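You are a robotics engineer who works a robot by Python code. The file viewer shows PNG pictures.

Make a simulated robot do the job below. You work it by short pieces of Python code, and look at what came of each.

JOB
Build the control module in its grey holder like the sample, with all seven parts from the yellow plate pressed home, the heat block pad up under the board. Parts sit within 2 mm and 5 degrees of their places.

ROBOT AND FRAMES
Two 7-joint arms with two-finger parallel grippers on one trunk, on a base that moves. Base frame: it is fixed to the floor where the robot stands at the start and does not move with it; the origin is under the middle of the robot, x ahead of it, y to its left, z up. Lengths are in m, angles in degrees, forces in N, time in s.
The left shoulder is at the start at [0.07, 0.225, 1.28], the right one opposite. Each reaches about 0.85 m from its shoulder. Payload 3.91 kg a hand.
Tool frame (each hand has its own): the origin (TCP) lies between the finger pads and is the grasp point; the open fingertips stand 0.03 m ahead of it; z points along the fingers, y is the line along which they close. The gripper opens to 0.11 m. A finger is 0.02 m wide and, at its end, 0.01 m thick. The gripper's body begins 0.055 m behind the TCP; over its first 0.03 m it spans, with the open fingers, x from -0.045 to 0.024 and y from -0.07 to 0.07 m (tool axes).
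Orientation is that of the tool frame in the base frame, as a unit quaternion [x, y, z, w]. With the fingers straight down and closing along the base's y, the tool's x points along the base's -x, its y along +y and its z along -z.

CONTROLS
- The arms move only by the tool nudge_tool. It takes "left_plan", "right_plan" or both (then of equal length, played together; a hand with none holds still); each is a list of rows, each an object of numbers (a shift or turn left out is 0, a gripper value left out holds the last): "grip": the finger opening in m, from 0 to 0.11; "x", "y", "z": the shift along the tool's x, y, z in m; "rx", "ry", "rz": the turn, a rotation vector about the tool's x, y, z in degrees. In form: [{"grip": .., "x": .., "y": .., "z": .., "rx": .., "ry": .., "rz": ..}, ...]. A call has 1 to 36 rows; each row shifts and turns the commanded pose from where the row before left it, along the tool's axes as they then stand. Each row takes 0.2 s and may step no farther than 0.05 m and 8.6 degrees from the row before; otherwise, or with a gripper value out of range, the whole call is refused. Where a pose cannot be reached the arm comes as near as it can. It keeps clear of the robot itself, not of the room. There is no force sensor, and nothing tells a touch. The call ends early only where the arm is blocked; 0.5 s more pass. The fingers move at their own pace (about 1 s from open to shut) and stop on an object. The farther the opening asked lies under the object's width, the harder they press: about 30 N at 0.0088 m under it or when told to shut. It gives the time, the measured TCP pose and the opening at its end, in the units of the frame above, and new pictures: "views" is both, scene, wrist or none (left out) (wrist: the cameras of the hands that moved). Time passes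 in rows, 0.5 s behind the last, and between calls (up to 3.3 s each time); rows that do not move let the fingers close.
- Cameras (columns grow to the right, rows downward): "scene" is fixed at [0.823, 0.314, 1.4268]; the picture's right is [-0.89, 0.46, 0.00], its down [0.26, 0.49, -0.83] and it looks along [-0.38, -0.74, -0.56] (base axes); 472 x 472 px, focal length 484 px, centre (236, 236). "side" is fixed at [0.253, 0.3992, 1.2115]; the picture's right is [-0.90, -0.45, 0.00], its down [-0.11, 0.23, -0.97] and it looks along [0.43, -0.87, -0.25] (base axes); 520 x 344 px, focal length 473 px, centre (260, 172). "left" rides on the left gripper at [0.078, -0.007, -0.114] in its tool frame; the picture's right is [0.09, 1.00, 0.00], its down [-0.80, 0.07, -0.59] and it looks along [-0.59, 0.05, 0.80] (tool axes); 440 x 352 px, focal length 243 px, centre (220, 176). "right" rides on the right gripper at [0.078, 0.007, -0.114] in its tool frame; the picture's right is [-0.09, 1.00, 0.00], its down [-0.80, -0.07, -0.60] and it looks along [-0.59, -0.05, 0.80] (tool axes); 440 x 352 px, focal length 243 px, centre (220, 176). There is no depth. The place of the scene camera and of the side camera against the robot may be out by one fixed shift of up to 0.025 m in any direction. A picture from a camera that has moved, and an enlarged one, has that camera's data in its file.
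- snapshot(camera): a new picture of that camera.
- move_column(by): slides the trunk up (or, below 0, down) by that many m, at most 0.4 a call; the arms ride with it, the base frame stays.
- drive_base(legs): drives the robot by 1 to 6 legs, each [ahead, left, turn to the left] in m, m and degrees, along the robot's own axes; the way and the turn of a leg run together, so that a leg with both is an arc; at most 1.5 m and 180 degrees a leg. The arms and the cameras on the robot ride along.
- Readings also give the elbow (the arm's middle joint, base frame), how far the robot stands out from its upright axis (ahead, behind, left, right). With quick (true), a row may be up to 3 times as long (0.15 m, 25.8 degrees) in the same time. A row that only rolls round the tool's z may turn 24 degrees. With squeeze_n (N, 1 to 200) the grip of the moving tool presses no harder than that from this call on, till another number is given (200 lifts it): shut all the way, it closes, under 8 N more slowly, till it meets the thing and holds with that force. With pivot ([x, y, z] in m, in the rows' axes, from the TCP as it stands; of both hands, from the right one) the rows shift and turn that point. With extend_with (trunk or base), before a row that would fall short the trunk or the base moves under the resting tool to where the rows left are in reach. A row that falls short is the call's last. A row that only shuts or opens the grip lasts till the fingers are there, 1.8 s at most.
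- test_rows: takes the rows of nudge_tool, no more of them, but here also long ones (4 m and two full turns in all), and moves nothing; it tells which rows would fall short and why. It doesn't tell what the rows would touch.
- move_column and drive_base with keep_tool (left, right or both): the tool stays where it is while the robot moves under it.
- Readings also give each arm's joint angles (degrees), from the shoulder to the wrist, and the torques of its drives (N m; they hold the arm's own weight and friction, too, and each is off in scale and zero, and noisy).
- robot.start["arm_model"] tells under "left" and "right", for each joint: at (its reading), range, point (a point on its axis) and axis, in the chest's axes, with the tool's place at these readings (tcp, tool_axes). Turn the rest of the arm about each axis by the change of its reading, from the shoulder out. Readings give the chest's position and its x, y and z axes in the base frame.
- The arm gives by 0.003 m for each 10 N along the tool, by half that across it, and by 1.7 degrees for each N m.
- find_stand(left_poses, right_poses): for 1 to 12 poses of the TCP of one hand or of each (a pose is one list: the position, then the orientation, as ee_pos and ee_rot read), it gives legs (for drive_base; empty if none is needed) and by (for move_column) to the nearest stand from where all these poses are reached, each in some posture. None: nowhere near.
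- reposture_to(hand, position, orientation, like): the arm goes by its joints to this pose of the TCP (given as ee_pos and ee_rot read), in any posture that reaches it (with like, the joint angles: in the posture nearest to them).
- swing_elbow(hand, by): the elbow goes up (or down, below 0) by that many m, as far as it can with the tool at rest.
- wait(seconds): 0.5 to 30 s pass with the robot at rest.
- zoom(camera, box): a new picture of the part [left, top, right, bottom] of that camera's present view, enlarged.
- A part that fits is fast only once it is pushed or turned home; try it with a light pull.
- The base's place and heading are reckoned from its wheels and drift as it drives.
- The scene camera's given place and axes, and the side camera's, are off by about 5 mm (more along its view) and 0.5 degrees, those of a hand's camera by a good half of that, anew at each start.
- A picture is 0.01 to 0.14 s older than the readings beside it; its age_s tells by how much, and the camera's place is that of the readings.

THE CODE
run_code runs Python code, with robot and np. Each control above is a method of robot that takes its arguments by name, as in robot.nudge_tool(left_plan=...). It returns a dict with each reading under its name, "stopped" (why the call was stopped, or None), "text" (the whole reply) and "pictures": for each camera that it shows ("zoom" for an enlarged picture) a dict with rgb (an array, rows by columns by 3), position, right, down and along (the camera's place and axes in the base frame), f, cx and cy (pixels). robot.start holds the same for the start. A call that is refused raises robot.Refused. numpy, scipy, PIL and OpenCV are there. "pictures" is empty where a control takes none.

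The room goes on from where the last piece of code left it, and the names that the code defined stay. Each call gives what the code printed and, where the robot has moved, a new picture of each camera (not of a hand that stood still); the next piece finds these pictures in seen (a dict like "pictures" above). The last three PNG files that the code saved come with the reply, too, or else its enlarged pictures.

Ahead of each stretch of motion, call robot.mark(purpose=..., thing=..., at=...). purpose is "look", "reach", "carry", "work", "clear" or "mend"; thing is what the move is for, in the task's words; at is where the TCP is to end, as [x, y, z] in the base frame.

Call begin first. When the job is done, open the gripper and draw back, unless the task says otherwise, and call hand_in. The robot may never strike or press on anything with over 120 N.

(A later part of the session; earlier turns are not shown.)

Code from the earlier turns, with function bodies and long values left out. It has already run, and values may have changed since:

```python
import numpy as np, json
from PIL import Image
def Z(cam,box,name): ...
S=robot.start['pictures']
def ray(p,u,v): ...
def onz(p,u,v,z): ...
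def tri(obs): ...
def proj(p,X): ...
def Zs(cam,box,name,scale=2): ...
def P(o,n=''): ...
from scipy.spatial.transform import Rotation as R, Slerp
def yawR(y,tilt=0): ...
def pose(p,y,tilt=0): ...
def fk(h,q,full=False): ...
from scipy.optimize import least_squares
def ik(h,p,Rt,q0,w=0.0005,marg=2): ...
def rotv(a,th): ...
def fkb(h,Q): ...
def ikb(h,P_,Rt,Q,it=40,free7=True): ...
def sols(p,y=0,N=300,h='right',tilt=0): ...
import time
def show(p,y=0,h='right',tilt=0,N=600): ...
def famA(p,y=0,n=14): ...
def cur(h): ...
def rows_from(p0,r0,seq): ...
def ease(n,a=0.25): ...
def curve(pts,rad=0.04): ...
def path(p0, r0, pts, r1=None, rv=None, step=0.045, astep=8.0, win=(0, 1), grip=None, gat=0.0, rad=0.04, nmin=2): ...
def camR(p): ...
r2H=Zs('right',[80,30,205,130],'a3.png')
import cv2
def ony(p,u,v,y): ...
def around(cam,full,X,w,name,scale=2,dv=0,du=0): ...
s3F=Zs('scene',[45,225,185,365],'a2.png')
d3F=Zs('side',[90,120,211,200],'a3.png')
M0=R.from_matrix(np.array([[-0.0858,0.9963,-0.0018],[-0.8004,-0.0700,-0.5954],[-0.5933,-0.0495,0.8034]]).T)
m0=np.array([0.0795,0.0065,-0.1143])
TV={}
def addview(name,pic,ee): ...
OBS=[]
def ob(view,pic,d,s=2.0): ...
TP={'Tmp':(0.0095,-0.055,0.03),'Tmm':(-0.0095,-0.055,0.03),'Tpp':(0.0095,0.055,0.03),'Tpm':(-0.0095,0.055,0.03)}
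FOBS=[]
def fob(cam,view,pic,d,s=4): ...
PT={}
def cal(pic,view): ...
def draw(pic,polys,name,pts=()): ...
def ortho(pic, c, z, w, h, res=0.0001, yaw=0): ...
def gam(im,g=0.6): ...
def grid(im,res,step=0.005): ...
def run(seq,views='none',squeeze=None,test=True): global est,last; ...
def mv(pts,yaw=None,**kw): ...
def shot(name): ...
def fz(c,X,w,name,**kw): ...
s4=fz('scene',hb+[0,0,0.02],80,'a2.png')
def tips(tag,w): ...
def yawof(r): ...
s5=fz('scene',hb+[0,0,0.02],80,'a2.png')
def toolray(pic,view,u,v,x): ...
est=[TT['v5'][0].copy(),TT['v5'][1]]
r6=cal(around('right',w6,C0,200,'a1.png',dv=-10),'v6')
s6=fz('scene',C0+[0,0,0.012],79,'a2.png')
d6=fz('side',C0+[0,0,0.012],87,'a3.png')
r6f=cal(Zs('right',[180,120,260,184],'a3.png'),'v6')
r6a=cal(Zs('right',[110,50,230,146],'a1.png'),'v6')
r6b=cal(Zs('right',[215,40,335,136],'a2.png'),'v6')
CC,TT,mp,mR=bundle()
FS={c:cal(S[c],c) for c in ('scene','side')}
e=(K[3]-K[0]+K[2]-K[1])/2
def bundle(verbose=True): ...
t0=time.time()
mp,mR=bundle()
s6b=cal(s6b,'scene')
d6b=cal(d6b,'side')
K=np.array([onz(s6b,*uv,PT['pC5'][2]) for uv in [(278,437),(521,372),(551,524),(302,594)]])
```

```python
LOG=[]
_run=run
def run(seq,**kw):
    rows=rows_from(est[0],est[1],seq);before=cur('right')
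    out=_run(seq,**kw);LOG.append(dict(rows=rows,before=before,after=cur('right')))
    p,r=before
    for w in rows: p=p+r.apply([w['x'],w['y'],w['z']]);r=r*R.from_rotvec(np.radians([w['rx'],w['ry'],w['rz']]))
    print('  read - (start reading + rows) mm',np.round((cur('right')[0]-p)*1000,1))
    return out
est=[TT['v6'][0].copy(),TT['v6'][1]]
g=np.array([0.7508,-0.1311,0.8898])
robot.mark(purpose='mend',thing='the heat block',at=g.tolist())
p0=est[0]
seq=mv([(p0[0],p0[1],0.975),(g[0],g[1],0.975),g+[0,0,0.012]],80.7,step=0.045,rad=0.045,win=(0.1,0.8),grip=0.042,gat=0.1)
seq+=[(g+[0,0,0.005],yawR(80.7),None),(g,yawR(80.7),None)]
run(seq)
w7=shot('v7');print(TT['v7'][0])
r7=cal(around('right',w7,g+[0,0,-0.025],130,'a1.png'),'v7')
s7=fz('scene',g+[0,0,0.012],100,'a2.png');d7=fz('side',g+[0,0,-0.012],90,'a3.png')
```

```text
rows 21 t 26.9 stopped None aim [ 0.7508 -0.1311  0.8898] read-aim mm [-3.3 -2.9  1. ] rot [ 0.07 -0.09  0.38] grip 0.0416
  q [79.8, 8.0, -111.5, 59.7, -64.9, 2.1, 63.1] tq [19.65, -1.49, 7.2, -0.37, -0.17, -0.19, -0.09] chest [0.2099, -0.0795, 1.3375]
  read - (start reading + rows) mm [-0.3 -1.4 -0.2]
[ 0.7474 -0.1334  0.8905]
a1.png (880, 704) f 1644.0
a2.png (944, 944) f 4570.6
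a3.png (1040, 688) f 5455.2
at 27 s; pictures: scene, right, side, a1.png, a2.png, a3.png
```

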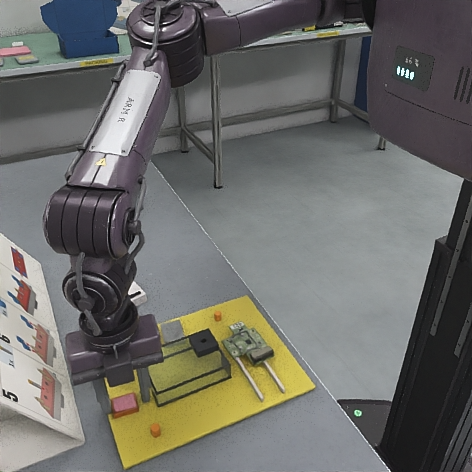

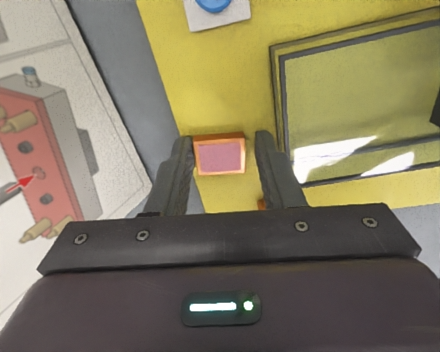

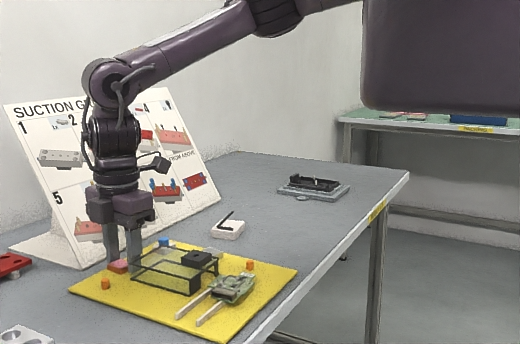

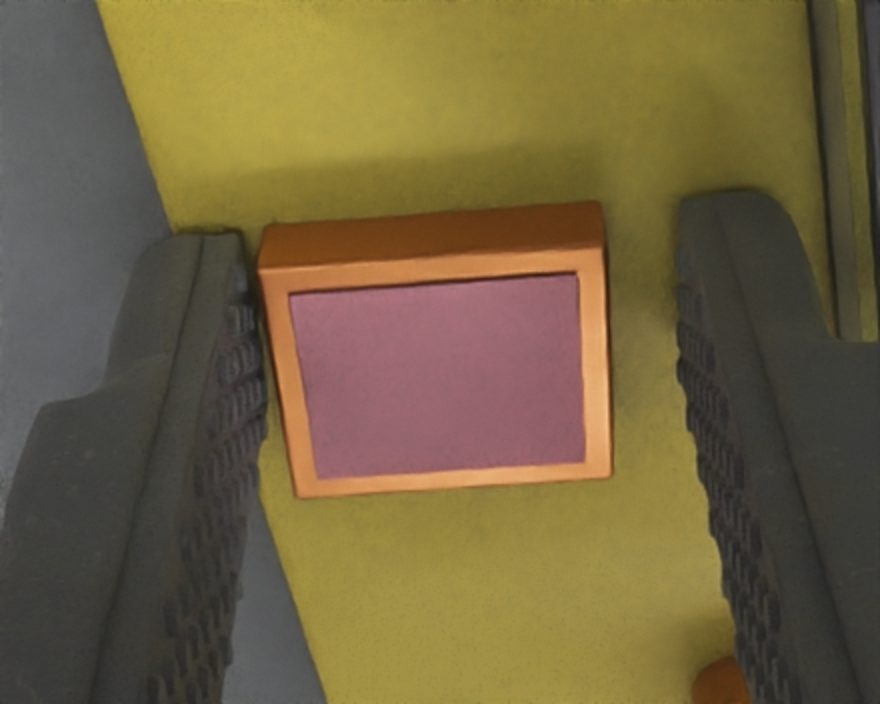

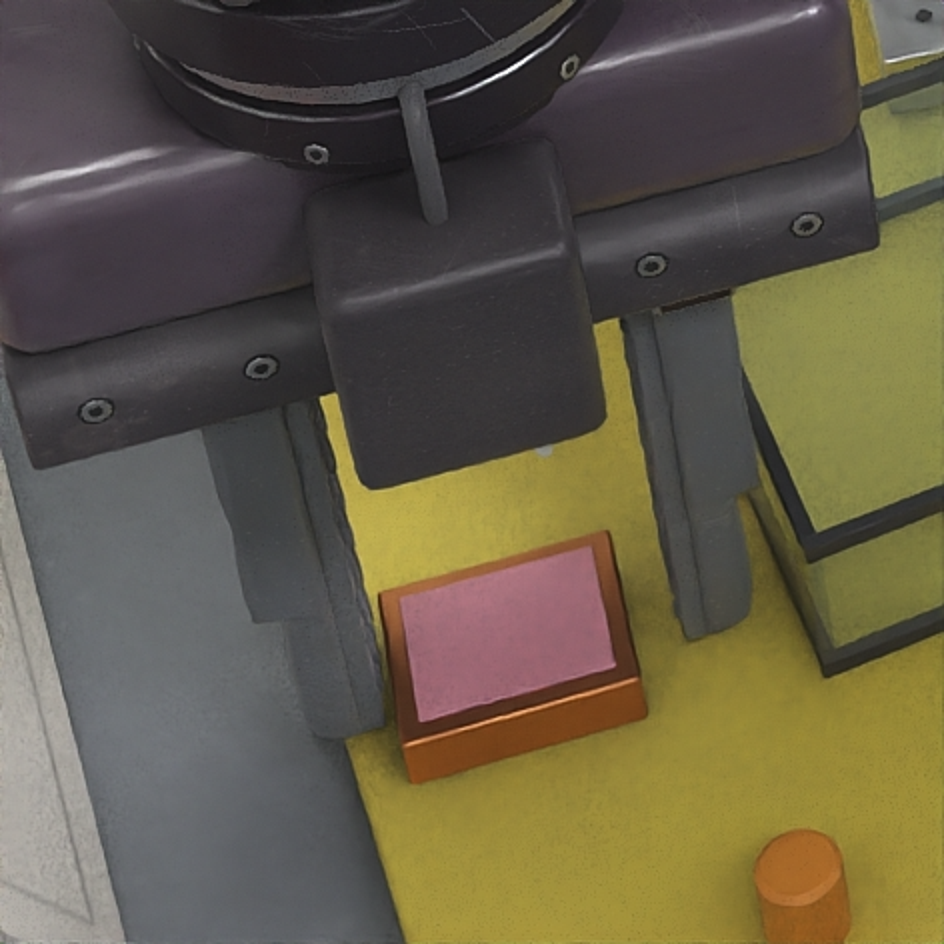

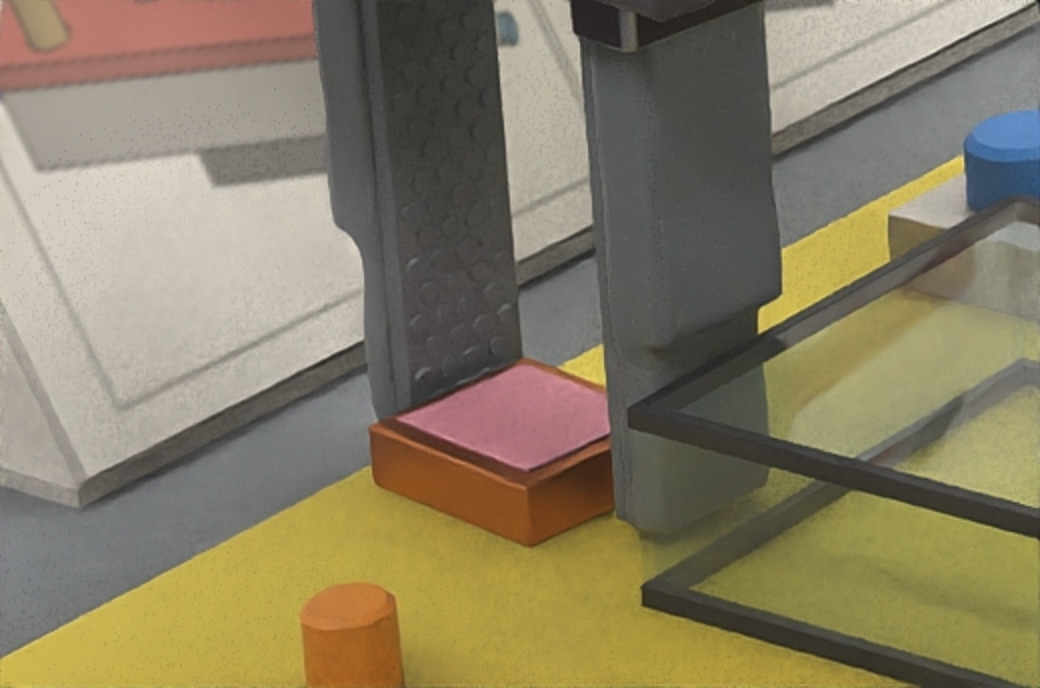

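```python
def locate(view,wr=(),fx=(),verbose=True):
    # wr: [(pic,{world point name:(u,v)})] of the hand camera; fx: [(calibrated fixed pic,{tool point name:(u,v)})]
    p0,r0=TV[view]
    def f(x):
        p=p0+x[:3];r=R.from_rotvec(x[3:])*r0;Cp=p+r.apply(mp);CR=(r*mR).as_matrix();res=[]
        for pic,d in wr:
            for n,(u,v) in d.items():
                c=(PT[n]-Cp)@CR;sg=np.hypot(2,0.0003/c[2]*pic['f'])
                res+=[(pic['cx']+pic['f']*c[0]/c[2]-u)/sg,(pic['cy']+pic['f']*c[1]/c[2]-v)/sg]
        for pic,d in fx:
            for n,(u,v) in d.items(): res+=list((proj(pic,p+r.apply(TP[n]))-(u,v))/(1.5 if n[0]=='U' else 3.5))
        return np.r_[res,x/np.r_[[0.0015]*3,[0.003]*3]]
    s=least_squares(f,np.zeros(6),x_scale=0.001,loss='soft_l1',f_scale=2)
    p=p0+s.x[:3];r=R.from_rotvec(s.x[3:])*r0;TT[view]=(p,r);CC[view]=(p+r.apply(mp),(r*mR).as_matrix())
    if verbose: print(view,'TCP',p,'yaw %.2f'%yawof(r),'z',r.apply([0,0,1]),'res',np.round(s.fun,1),'sd mm',np.round(np.sqrt(np.diag(np.linalg.inv(s.jac.T@s.jac)))[:3]*1000,2))
    return p,r
for n,X in zip('ABCD',K): PT['p'+n+'7']=X
tips('7',0.0416)
p,r=locate('v7',[(r7,dict(pA7=(290,294),pB7=(578,274),pC7=(585,461),pD7=(317,478)))],[(s7,dict(Ua=(96,410),Ub=(261,367),Uc=(651,265),Ud=(806,225),Tmm7=(386,724),Tpm7=(687,641))),(d7,dict(Tpm7=(617,520)))])
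print((g-p)*1000)
```

```text
v7 TCP [ 0.7473 -0.1353  0.8902] yaw 81.00 z [ 0.0008 -0.0027 -1.    ] res [-0.2 -0.4  0.5 -0.1  0.3  0.2  0.1  0.5 -0.2 -0.1  0.1 -0.1  0.2  0.2  0.4 -0.   0.7  0.1 -0.7 -0.1 -0.4 -0.6 -0.1 -1.2 -0.2  0.3  0.7  0. ] sd mm [0.11 0.14 0.22]
[ 3.529   4.1752 -0.4274]
at 27 s; pictures: none, as the robot has not moved
```

```python
est=[TT['v7'][0].copy(),TT['v7'][1]]
g2=est[0]+np.array([0.0034,0.0035,-0.0009]);rg2=yawR(80.7)
run([(g2,rg2,None),(g2,rg2,0.0),(g2,rg2,None)])
w8=shot('v8');r8=cal(around('right',w8,g+[0,0,-0.025],110,'a1.png'),'v8')
s8=fz('scene',g+[0,0,0.012],100,'a2.png')
robot.mark(purpose='carry',thing='the heat block',at=[0.622,-0.695,0.898])
run(mv([g2+[0,0,0.035]],80.7,step=0.012))
w9=shot('v9');r9=cal(around('right',w9,g+[0,0,0.01],110,'a1.png'),'v9')
s9=fz('scene',g+[0,0,0.047],100,'a2.png');d9=fz('side',g+[0,0,0.018],90,'a3.png')
```

```text
rows 3 t 28.2 stopped None aim [ 0.7507 -0.1318  0.8893] read-aim mm [1.2 0.8 1.1] rot [0.   0.   0.06] grip 0.0334
  q [79.5, 6.8, -111.5, 57.7, -65.0, 2.7, 62.8] tq [19.23, -1.71, 6.42, -0.27, -0.1, -0.09, -0.13] chest [0.21, -0.0793, 1.3375]
  read - (start reading + rows) mm [ 1.  -0.5  0.5]
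a1.png (880, 704) f 1943.0
a2.png (944, 944) f 4570.6
rows 4 t 29.5 stopped None aim [ 0.7507 -0.1318  0.9243] read-aim mm [2.4 0.5 0.7] rot [0.   0.   0.06] grip 0.0334
  q [83.0, 9.0, -109.1, 62.4, -68.6, 2.8, 64.4] tq [19.38, -1.79, 6.95, -0.81, -0.1, -0.02, -0.14] chest [0.21, -0.0793, 1.3374]
  read - (start reading + rows) mm [ 1.2 -0.3 -0.4]
a1.png (880, 704) f 1943.0
a2.png (944, 944) f 4570.6
a3.png (1040, 688) f 5455.2
at 29 s; pictures: scene, right, side, a1.png, a2.png, a3.png
```

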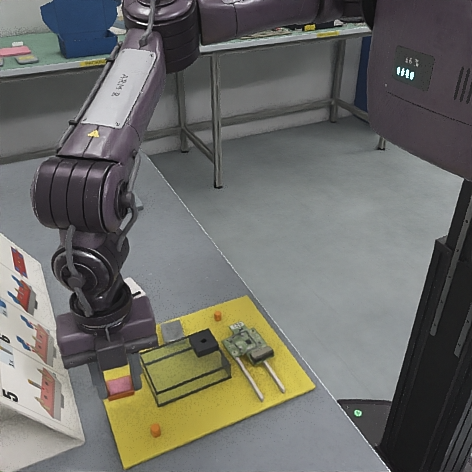

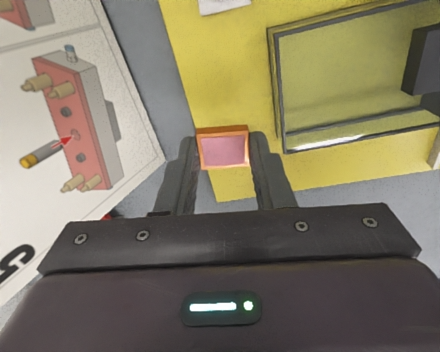

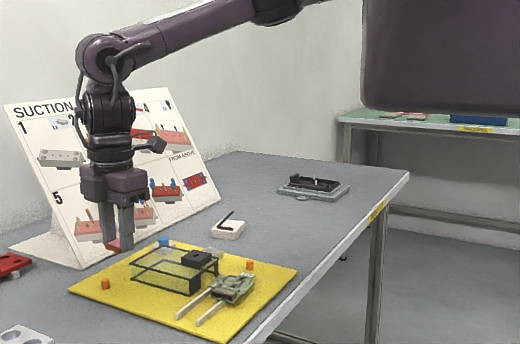

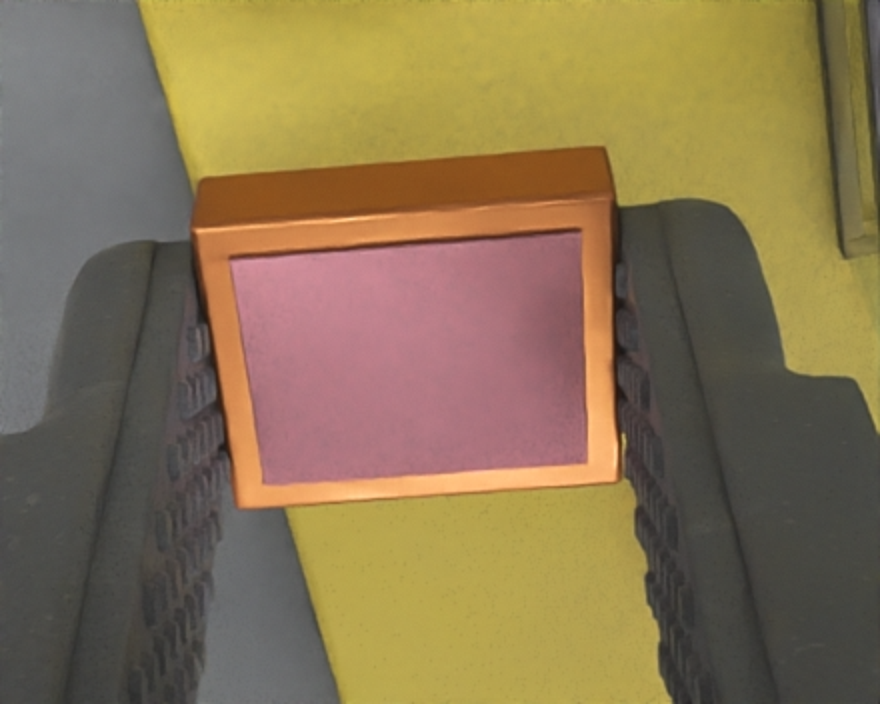

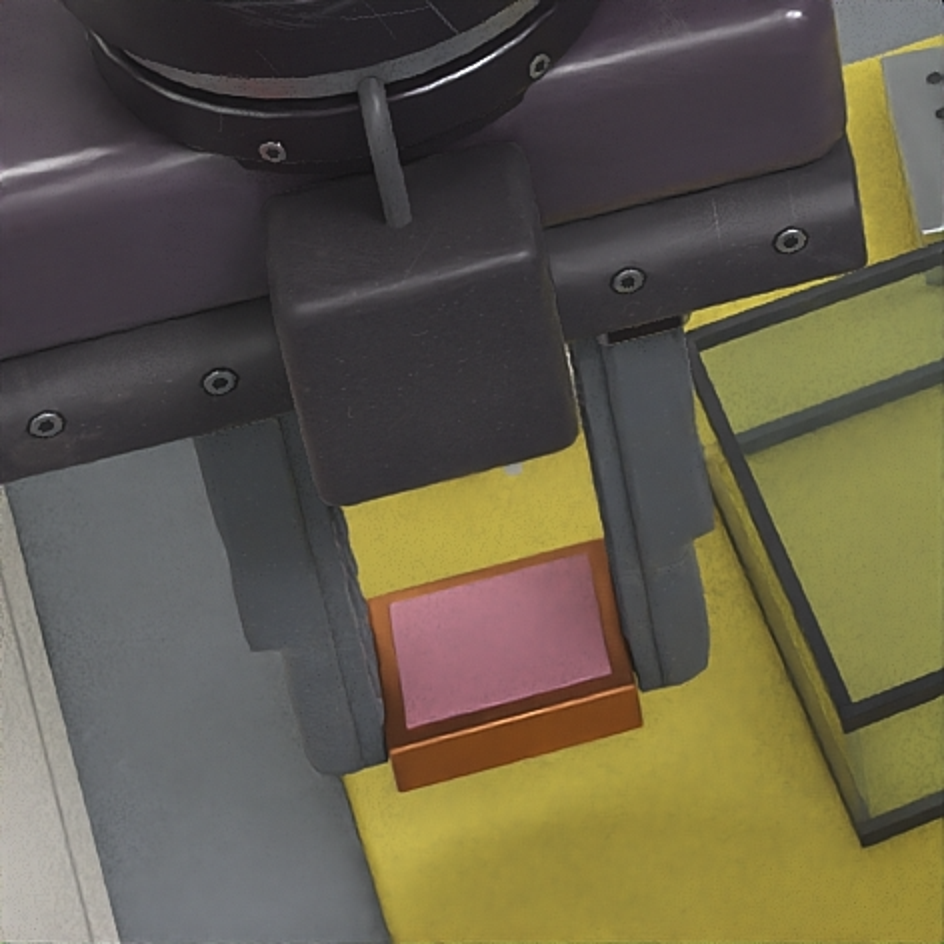

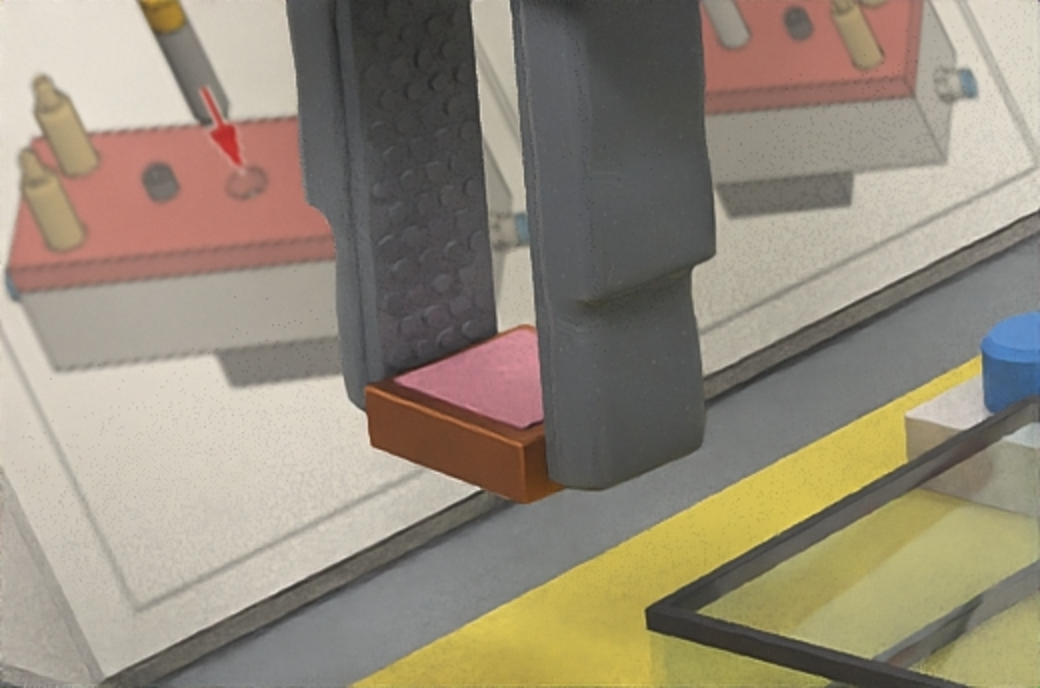

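```python
def toolcam(pic):
    q=dict(pic);M=mR.as_matrix();q['position']=mp;q['right'],q['down'],q['along']=M[:,0],M[:,1],M[:,2];return q
def rewarp(src,dst):
    k=src['f']/dst['f'];H,W=dst['rgb'].shape[:2];U,Vv=np.meshgrid(np.arange(W)+0.5,np.arange(H)+0.5)
    return cv2.remap(src['rgb'],((U-dst['cx'])*k+src['cx']-0.5).astype(np.float32),((Vv-dst['cy'])*k+src['cy']-0.5).astype(np.float32),cv2.INTER_CUBIC)
def padquad(pic):
    im=pic['rgb'].astype(float);m=((im[...,0]-im[...,1]>25)&(im[...,2]-im[...,1]>-2)).astype(np.uint8)
    m=cv2.morphologyEx(m,cv2.MORPH_OPEN,np.ones((5,5),np.uint8));n,lab,st,ce=cv2.connectedComponentsWithStats(m);i=1+st[1:,4].argmax()
    return (ce[i]+0.5-[pic['cx'],pic['cy']])/pic['f']*1943,np.sqrt(st[i,4])/pic['f']*1943
print(padquad(r8),padquad(r9))
tips('9',0.0334)
p,r=locate('v9',[],[(s9,dict(Ua=(46,424),Ub=(219,382),Uc=(628,281),Ud=(790,240),Tmm9=(388,762),Tpm9=(643,691))),(d9,dict(Tpm9=(553,484)))])
r9=cal(r9,'v9')
Kk=[P([(r9,*a),(s9,*b)]+([(d9,*c)] if c else [])) for a,b,c in [((230,259),(391,604),(526,328)),((581,232),(587,554),None),((588,463),(611,674),(526,428)),((263,485),(408,727),(393,381))]]
Kt=r.inv().apply(np.array(Kk)-p);print(Kt,Kt.mean(0))
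print(r.inv().apply(P([(s9,641,725),(d9,527,503)])-p),r.inv().apply(P([(s9,399,791),(d9,371,444)])-p))
```

```text
(array([  29.6254, -201.5978]), np.float64(275.30346892111623)) (array([  29.6926, -201.5626]), np.float64(275.38336914200175))
v9 TCP [ 0.7518 -0.1322  0.9246] yaw 80.68 z [ 0.0008 -0.0017 -1.    ] res [ 0.2  0.   0.4 -0.4 -0.3 -0.1 -0.1  0.6  0.8 -0.5 -1.1  0.6 -0.2 -0.6 -0.6 -0.7 -0.2  0.2  0.5  0.4] sd mm [0.17 0.41 0.44]
 [ 0.7636 -0.1456  0.9021] [0.2 0.4 0.3]
 [ 0.7365 -0.141   0.9015] [0. 0.]
 [ 0.74   -0.1196  0.9017] [0.1 0.3 0.3]
 [ 0.7674 -0.124   0.9018] [0.3 0.3 0.4]
[[ 0.0113 -0.0137  0.0226]
 [ 0.0111  0.0137  0.0231]
 [-0.0106  0.0137  0.0229]
 [-0.0106 -0.014   0.0228]] [ 0.0003 -0.0001  0.0228]
 [ 0.7378 -0.1164  0.8927] [0. 0.]
 [ 0.7705 -0.1216  0.8929] [0. 0.]
[-0.0134  0.0164  0.0318] [-0.0136 -0.0166  0.0317]
at 29 s; pictures: none, as the robot has not moved
```

```python
r6c=cal(r6,'v6');r6b=cal(r6b,'v6');r6a=cal(r6a,'v6')
for zz in (0.867,0.868):
    Kq=np.array([onz(r6b,250,499,zz),onz(r6c,555,433,zz),onz(r6c,341,449,zz),onz(r6a,603,460,zz)]);print(Kq,Kq.mean(0))
def base(view,w=0.5):
    pm,rm=cur('right');p,r=TT[view]
    return [w*pm+(1-w)*p,R.from_rotvec(w*(rm*r.inv()).as_rotvec())*r]
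est=base('v9',0.7)
tgt=np.array([0.6219,-0.6953,0.906]);p0=est[0]
run(mv([(p0[0],p0[1],0.975),(tgt[0],tgt[1],0.975),tgt],87.6,step=0.042,rad=0.04,win=(0.1,0.8)))
C0=np.array([0.622,-0.695,0.875])
def look(view,wc=200,dv=-10,C=None,g_=0.7):
    C=C0 if C is None else C
    w=shot(view);a=cal(around('right',w,C,wc,'a1.png',dv=dv),view);Image.fromarray(gam(a['rgb'],g_)).save('a1.png')
    b=fz('scene',C+[0,0,0.032],79,'a2.png');c=fz('side',C+[0,0,0.012],87,'a3.png')
    Image.fromarray(gam(b['rgb'],g_)).save('a2.png');Image.fromarray(gam(c['rgb'],g_)).save('a3.png')
    return a,b,c
r10,s10,d10=look('v10')
```

```text
[[ 0.6021 -0.7101  0.867 ]
 [ 0.6044 -0.6788  0.867 ]
 [ 0.6408 -0.6804  0.867 ]
 [ 0.6403 -0.7118  0.867 ]] [ 0.6219 -0.6953  0.867 ]
[[ 0.6022 -0.7105  0.868 ]
 [ 0.6045 -0.6794  0.868 ]
 [ 0.6406 -0.681   0.868 ]
 [ 0.6401 -0.7122  0.868 ]] [ 0.6219 -0.6958  0.868 ]
rows 20 t 34.4 stopped None aim [ 0.6219 -0.6953  0.906 ] read-aim mm [-1.4  2.9 -0.9] rot [-0.16  0.   -0.03] grip 0.0334
  q [81.4, 70.3, -118.6, 58.2, -56.1, 15.8, -3.9] tq [12.41, 2.3, 5.87, -2.75, -0.11, -0.09, -0.11] chest [0.2096, -0.0828, 1.3423]
  read - (start reading + rows) mm [-2.   2.7 -0.8]
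a1.png (880, 704) f 1068.6
a2.png (944, 944) f 5785.6
a3.png (1040, 688) f 5644.6
at 34 s; pictures: scene, right, side, a1.png, a2.png, a3.png
```

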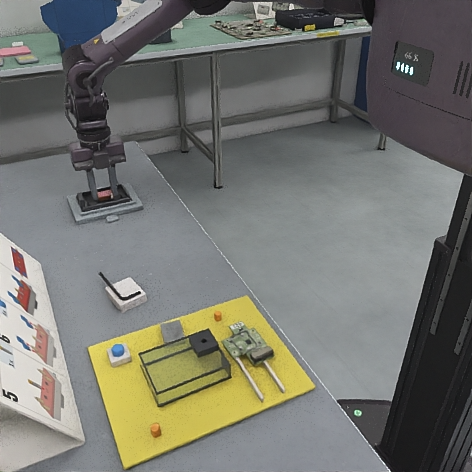

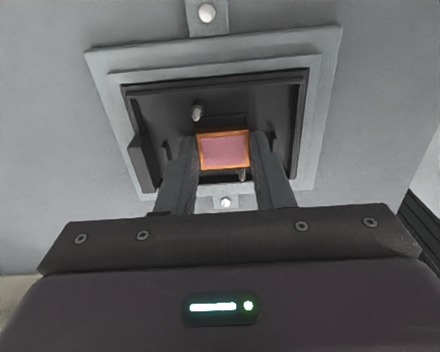

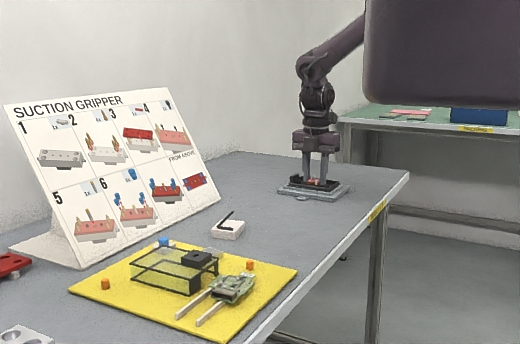

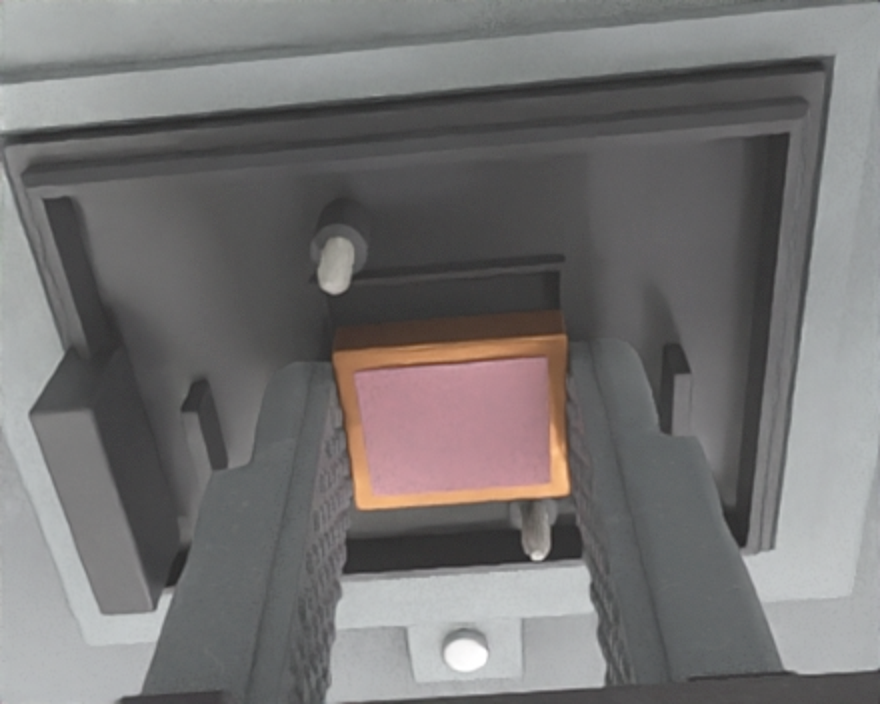

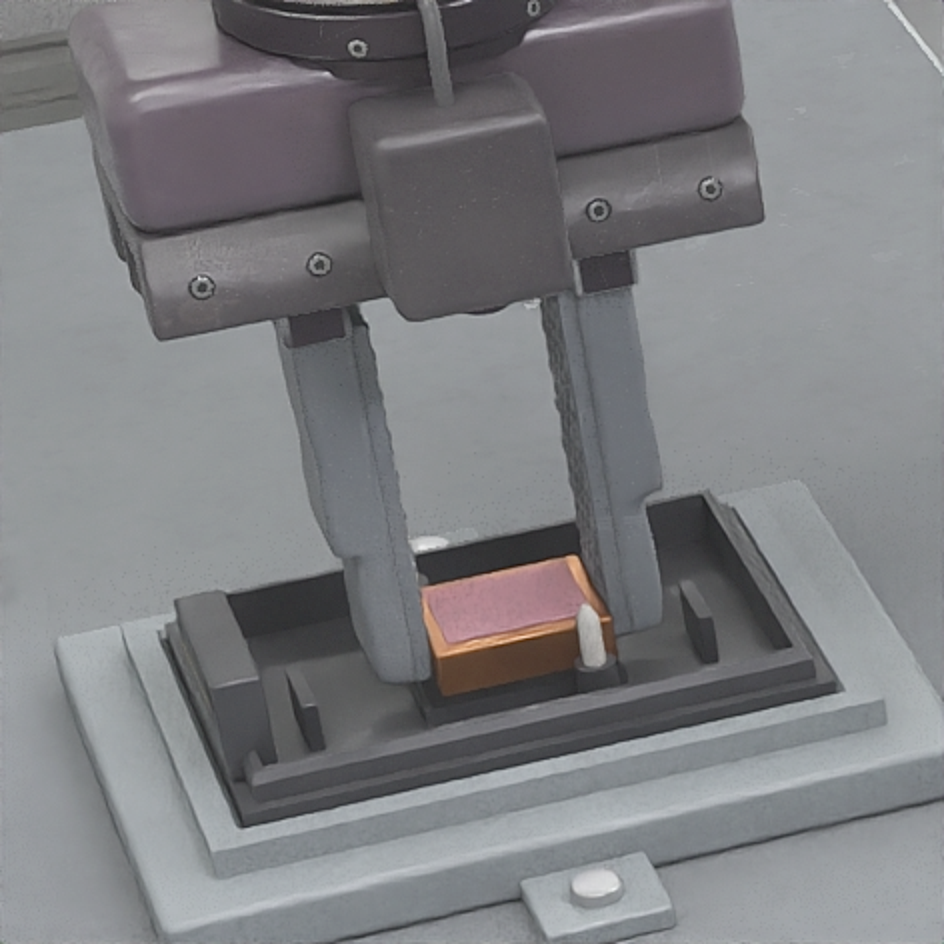

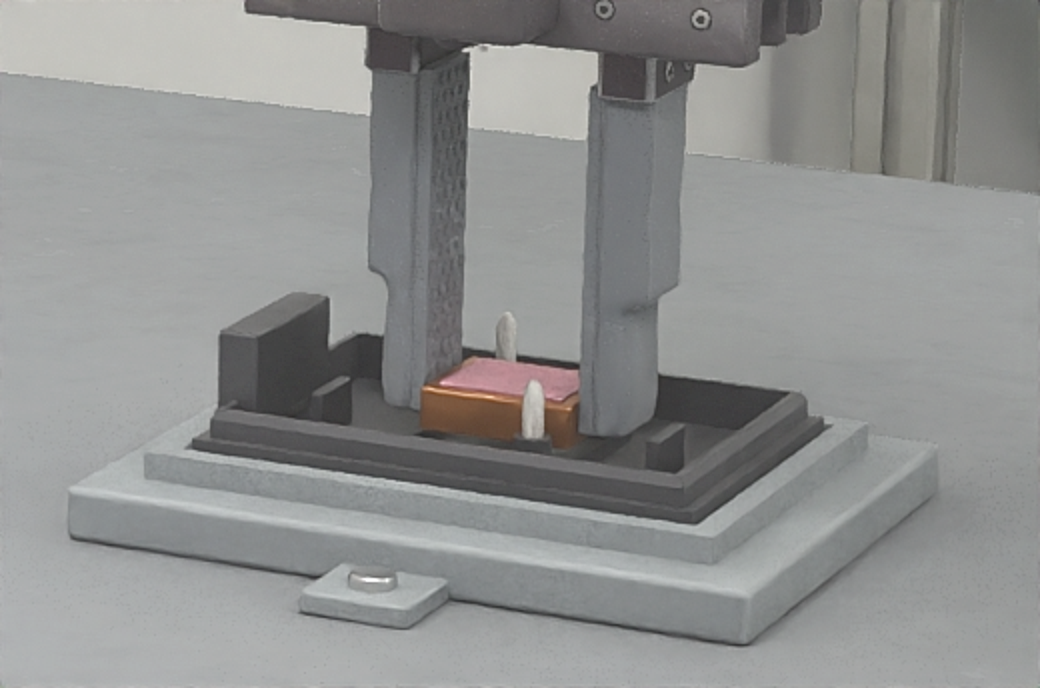

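```python
W10=dict(Imm=(834,56),Ipm=(-1,134),Imp=(775,549),Qpm=(30,414),Qmm=(91,409),Qpp=(100,613),Qmp=(153,611),Kmm=(564,261),postF=(333,284),postN=(538,553),scrN=(466,652))
U10=dict(Ua=(202,287),Ub=(319,264),Uc=(598,210),Ud=(710,188))
p,r=locate('v10',[(r10,W10)],[(s10,U10),(d10,dict(Uc=(604,8),Ud=(701,19)))])
r10=cal(r10,'v10')
blk=np.array([0.0002,-0.0001,0.0317])
print('block bottom centre',p+r.apply(blk))
Kk=[P([(r10,*a),(s10,*b)]+([(d10,*c)] if c else [])) for a,b,c in [((355,372),(426,592),(478,358)),((547,357),(565,561),None),((374,495),(446,644),(437,385))]]
print(0.5*(Kk[1]+Kk[2]))
# automatic tracking of the same marks in later pictures from a nearby pose
def gray(p): return cv2.GaussianBlur(cv2.cvtColor(p['rgb'],cv2.COLOR_RGB2GRAY).astype(np.float32),(0,0),1.0)
def match(ref,uv,new,guess,hw=22,sw=35,k=1.0):
    g1,g2=gray(ref),gray(new)
    T=cv2.getRectSubPix(g1,(int(2*hw/k)+1,)*2,(float(uv[0]-0.5),float(uv[1]-0.5)))
    if k!=1: T=cv2.resize(T,(2*hw+1,)*2,interpolation=cv2.INTER_CUBIC)
    Wn=cv2.getRectSubPix(g2,(2*(hw+sw)+1,)*2,(float(guess[0]-0.5),float(guess[1]-0.5)))
    c=cv2.matchTemplate(Wn,T,cv2.TM_CCOEFF_NORMED);j,i=np.unravel_index(c.argmax(),c.shape)
    if min(i,j)==0 or max(i,j)==2*sw: return None,0
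    sub=lambda a,b,c_:0.5*(a-c_)/(a-2*b+c_)
    return (guess[0]+i-sw+sub(*c[j,i-1:i+2]),guess[1]+j-sw+sub(*c[j-1:j+2,i])),c[j,i]
def inside(pic,uv,m=10): H,W=pic['rgb'].shape[:2];return m<uv[0]<W-m and m<uv[1]<H-m
def track(view,wp,sp,refw,refs,extra=(),verbose=True):
    d={};e={};p,r=TV[view]
    if refw:
      for n,uv in refw[1].items():
        g_=proj(cal(wp,view),PT[n])
        if inside(refw[0],uv) and inside(wp,g_):
            m,c=match(refw[0],uv,wp,g_)
            if c>0.8: d[n]=m
    if refs:
      for n,uv in refs[1].items():
        g_=proj(sp,p+r.apply(TP[n]))
        if inside(sp,g_):
            m,c=match(refs[0],uv,sp,g_,hw=17,sw=25)
            if c>0.7: e[n]=m
    if verbose: print(list(d),list(e))
    return locate(view,[(wp,d)],[(sp,e)]+list(extra),verbose)
```

```text
v10 TCP [ 0.6206 -0.6914  0.9038] yaw 87.24 z [ 0.0005 -0.002  -1.    ] res [ 0.4 -0.6 -1.9 -1.  -0.1  0.1 -0.3 -0.4 -0.5 -0.8  0.6 -0.  -0.4 -0.2  0.2  0.1 -0.1  0.2  1.   1.9  0.2  1.6 -0.2 -0.7 -0.  -0.5 -0.3 -0.3 -0.3 -0.   0.3
  0.5  0.1  0.1  0.5  0.4 -0.2 -0.7  0.6 -0.3] sd mm [0.1  0.13 0.16]
block bottom centre [ 0.6207 -0.6917  0.8721]
 [ 0.6338 -0.7029  0.8804] [0.2 0.4 0.3]
 [ 0.6064 -0.7018  0.8805] [0. 0.]
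 [ 0.6351 -0.6814  0.8799] [0.2 0.2 0.2]
[ 0.6208 -0.6916  0.8802]
at 34 s; pictures: none, as the robot has not moved
```

```python
def step(view,d,yaw=None,n=2,grip=None,hold=0,**kw):
    global est
    est=[TT[view][0].copy(),TT[view][1]];p0=est[0].copy();r0=est[1]
    r1=r0 if yaw is None else yawR(yaw);w=(r1*r0.inv()).as_rotvec()
    seq=[(p0+np.array(d)*1e-3*(i+1)/n,R.from_rotvec(w*(i+1)/n)*r0,None) for i in range(n)]
    if grip is not None: seq.append((seq[-1][0],seq[-1][1],grip))
    seq+=[(seq[-1][0],seq[-1][1],None)]*hold
    return run(seq,**kw)
print('reading-true',np.round((cur('right')[0]-TT['v10'][0])*1000,1))
step('v10',(1.2,-3.6,-2.0),87.55)
r11,s11,d11=look('v11')
p,r=track('v11',r11,s11,(r10,W10),(s10,U10))
print('block bottom centre',p+r.apply(blk),'moved',np.round((p-TT['v10'][0])*1000,1),'reading-true',np.round((cur('right')[0]-p)*1000,1))
```

```text
reading-true [-0.1 -1.   1.3]
rows 2 t 35.1 stopped None aim [ 0.6218 -0.695   0.9018] read-aim mm [ 2.  -1.6 -0.3] rot [0.08 0.08 0.26] grip 0.0334
  q [80.7, 69.1, -118.8, 56.0, -55.7, 17.1, -4.9] tq [13.12, 1.87, 5.54, -2.77, -0.16, -0.11, -0.17] chest [0.2099, -0.0828, 1.3423]
  read - (start reading + rows) mm [ 2.1 -0.6 -1.6]
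a1.png (880, 704) f 1068.6
a2.png (944, 944) f 5785.6
a3.png (1040, 688) f 5644.6
['Imm', 'Imp', 'Qpm', 'Qmm', 'Qpp', 'Qmp', 'Kmm', 'postF', 'postN', 'scrN'] ['Ua', 'Ub', 'Uc', 'Ud']
v11 TCP [ 0.6228 -0.6952  0.9012] yaw 87.74 z [-0.0022  0.002  -1.    ] res [ 0.4 -0.7 -0.7  0.2 -0.6 -0.2 -0.6 -0.8  0.3 -0.   8.2 -0.8 -0.3 -0.1 -0.4  0.2  0.6  2.5 -0.1  1.4  0.  -0.3  0.4 -0.1  0.1 -0.  -0.3  0.1 -0.5  0.7 -0.2
  0.3  0.9 -0. ] sd mm [0.11 0.15 0.18]
block bottom centre [ 0.6229 -0.6953  0.8695] moved [ 2.2 -3.8 -2.7] reading-true [ 1.  -1.4  0.3]
at 35 s; pictures: scene, right, side, a1.png, a2.png, a3.png
```

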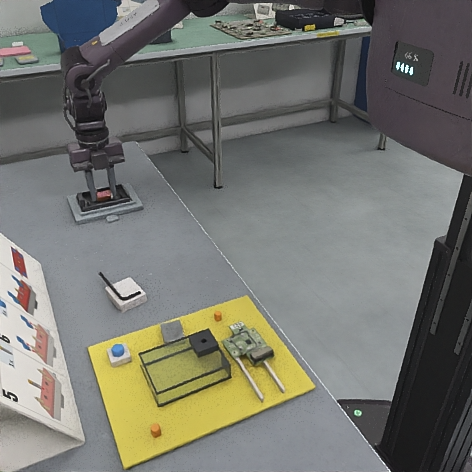

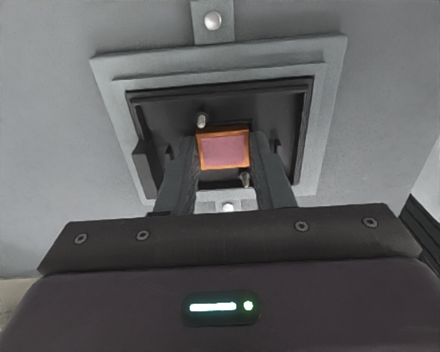

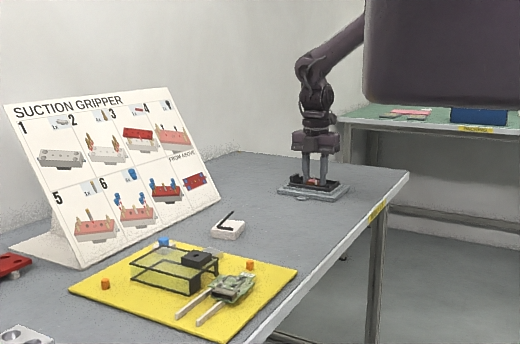

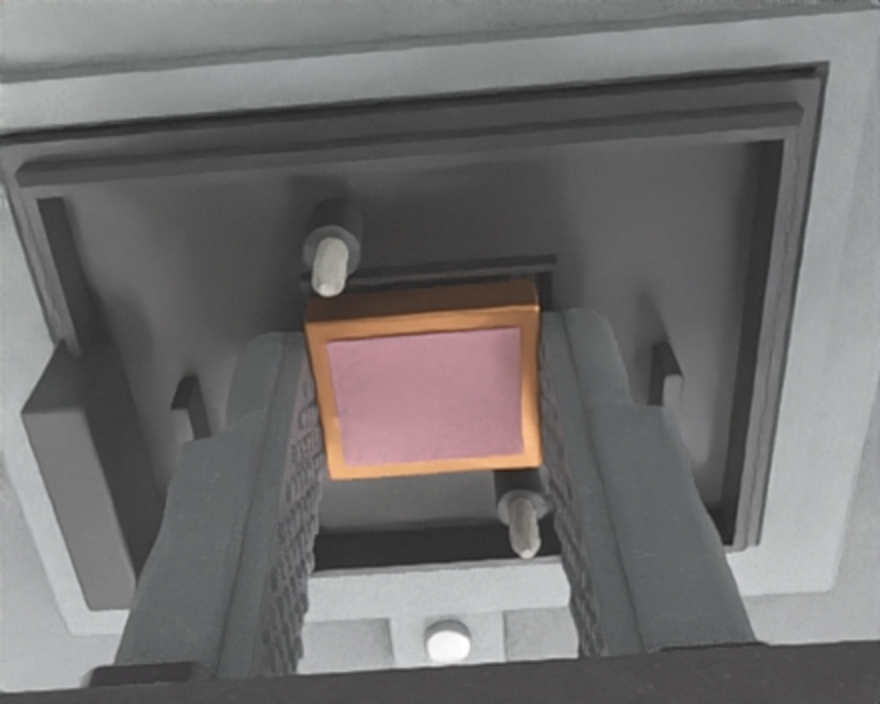

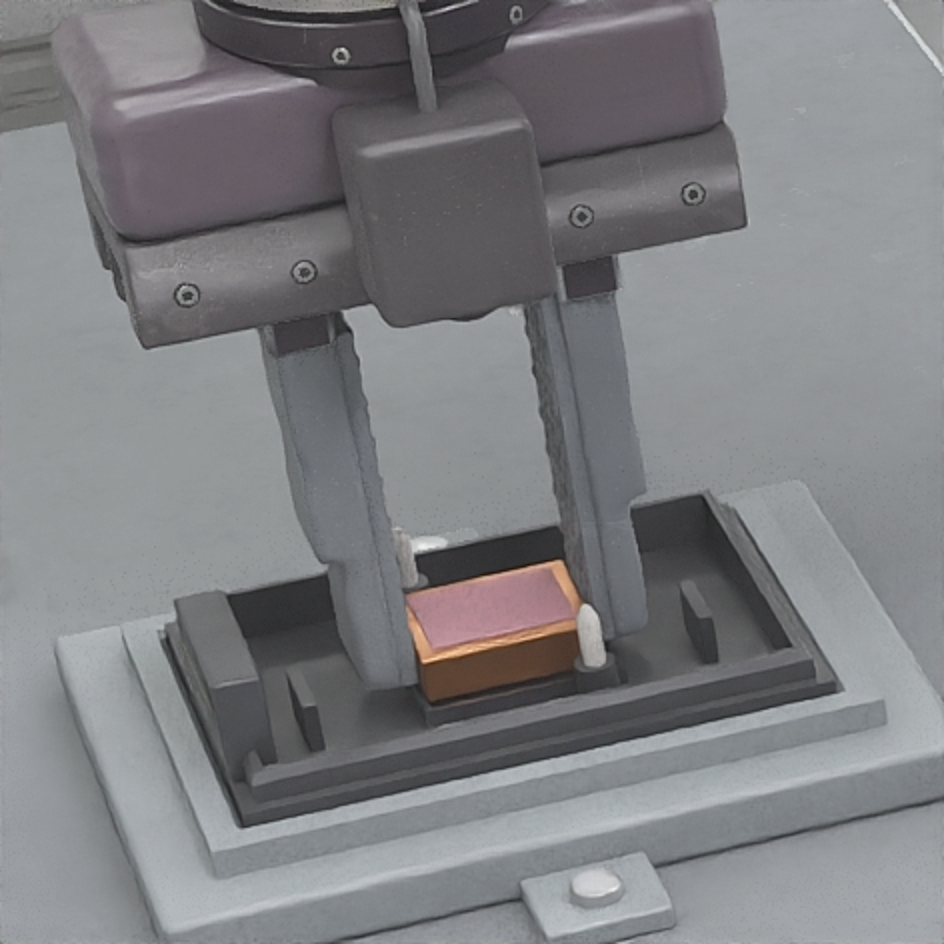

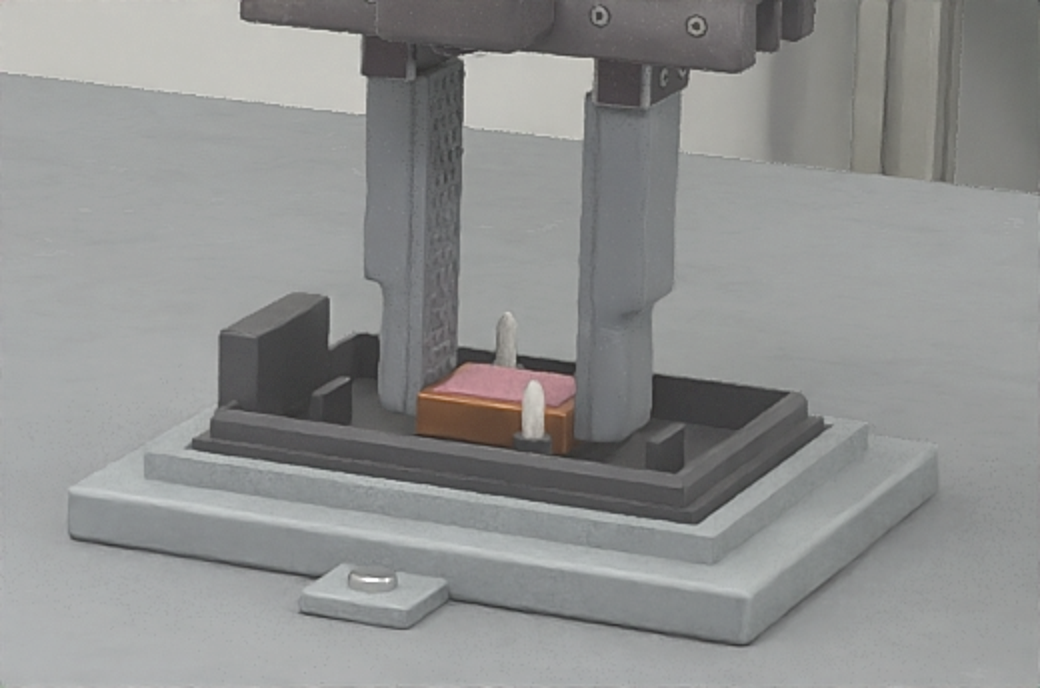

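```python
step('v11',(-0.8,0.0,-4.6),87.55,n=3)
r12,s12,d12=look('v12')
W10.pop('Qmp')
p,r=track('v12',r12,s12,(r10,W10),(s10,U10))
print('block bottom centre',p+r.apply(blk),'moved',np.round((p-TT['v11'][0])*1000,1),'reading-true',np.round((cur('right')[0]-p)*1000,1))
print(padquad(r11),padquad(r12))
```

```text
rows 3 t 36.0 stopped None aim [ 0.622  -0.6952  0.8966] read-aim mm [ 1.  -1.2  4.4] rot [0.08 0.08 0.34] grip 0.0334
  q [80.0, 68.6, -118.8, 55.2, -55.2, 17.5, -4.7] tq [11.96, 1.6, 5.17, -2.62, 0.42, -0.37, -0.11] chest [0.2089, -0.0823, 1.3427]
  read - (start reading + rows) mm [-0.   0.2  4.1]
a1.png (880, 704) f 1068.6
a2.png (944, 944) f 5785.6
a3.png (1040, 688) f 5644.6
['Imm', 'Imp', 'Qpm', 'Qmm', 'Qpp', 'Kmm', 'postF', 'postN'] ['Ua', 'Ub', 'Uc', 'Ud']
v12 TCP [ 0.6222 -0.6951  0.8987] yaw 87.65 z [-0.0033 -0.0004 -1.    ] res [ 0.1 -0.7 -0.6  0.   0.  -0.2 -0.2 -0.9  0.6  0.   0.6  0.   0.5  0.4  1.1  2.6  0.4 -0.3  0.7 -0.   0.2 -0.2 -0.1 -0.2 -0.3  0.8 -0.6  0.1  1.4 -0.5] sd mm [0.11 0.16 0.18]
block bottom centre [ 0.6222 -0.6953  0.867 ] moved [-0.6  0.1 -2.4] reading-true [ 0.8 -1.3  2.3]
(array([  29.4227, -203.1565]), np.float64(273.02474689590406)) (array([  29.3168, -202.7987]), np.float64(272.70972755698364))
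at 36 s; pictures: scene, side, a1.png, a2.png, a3.png
```

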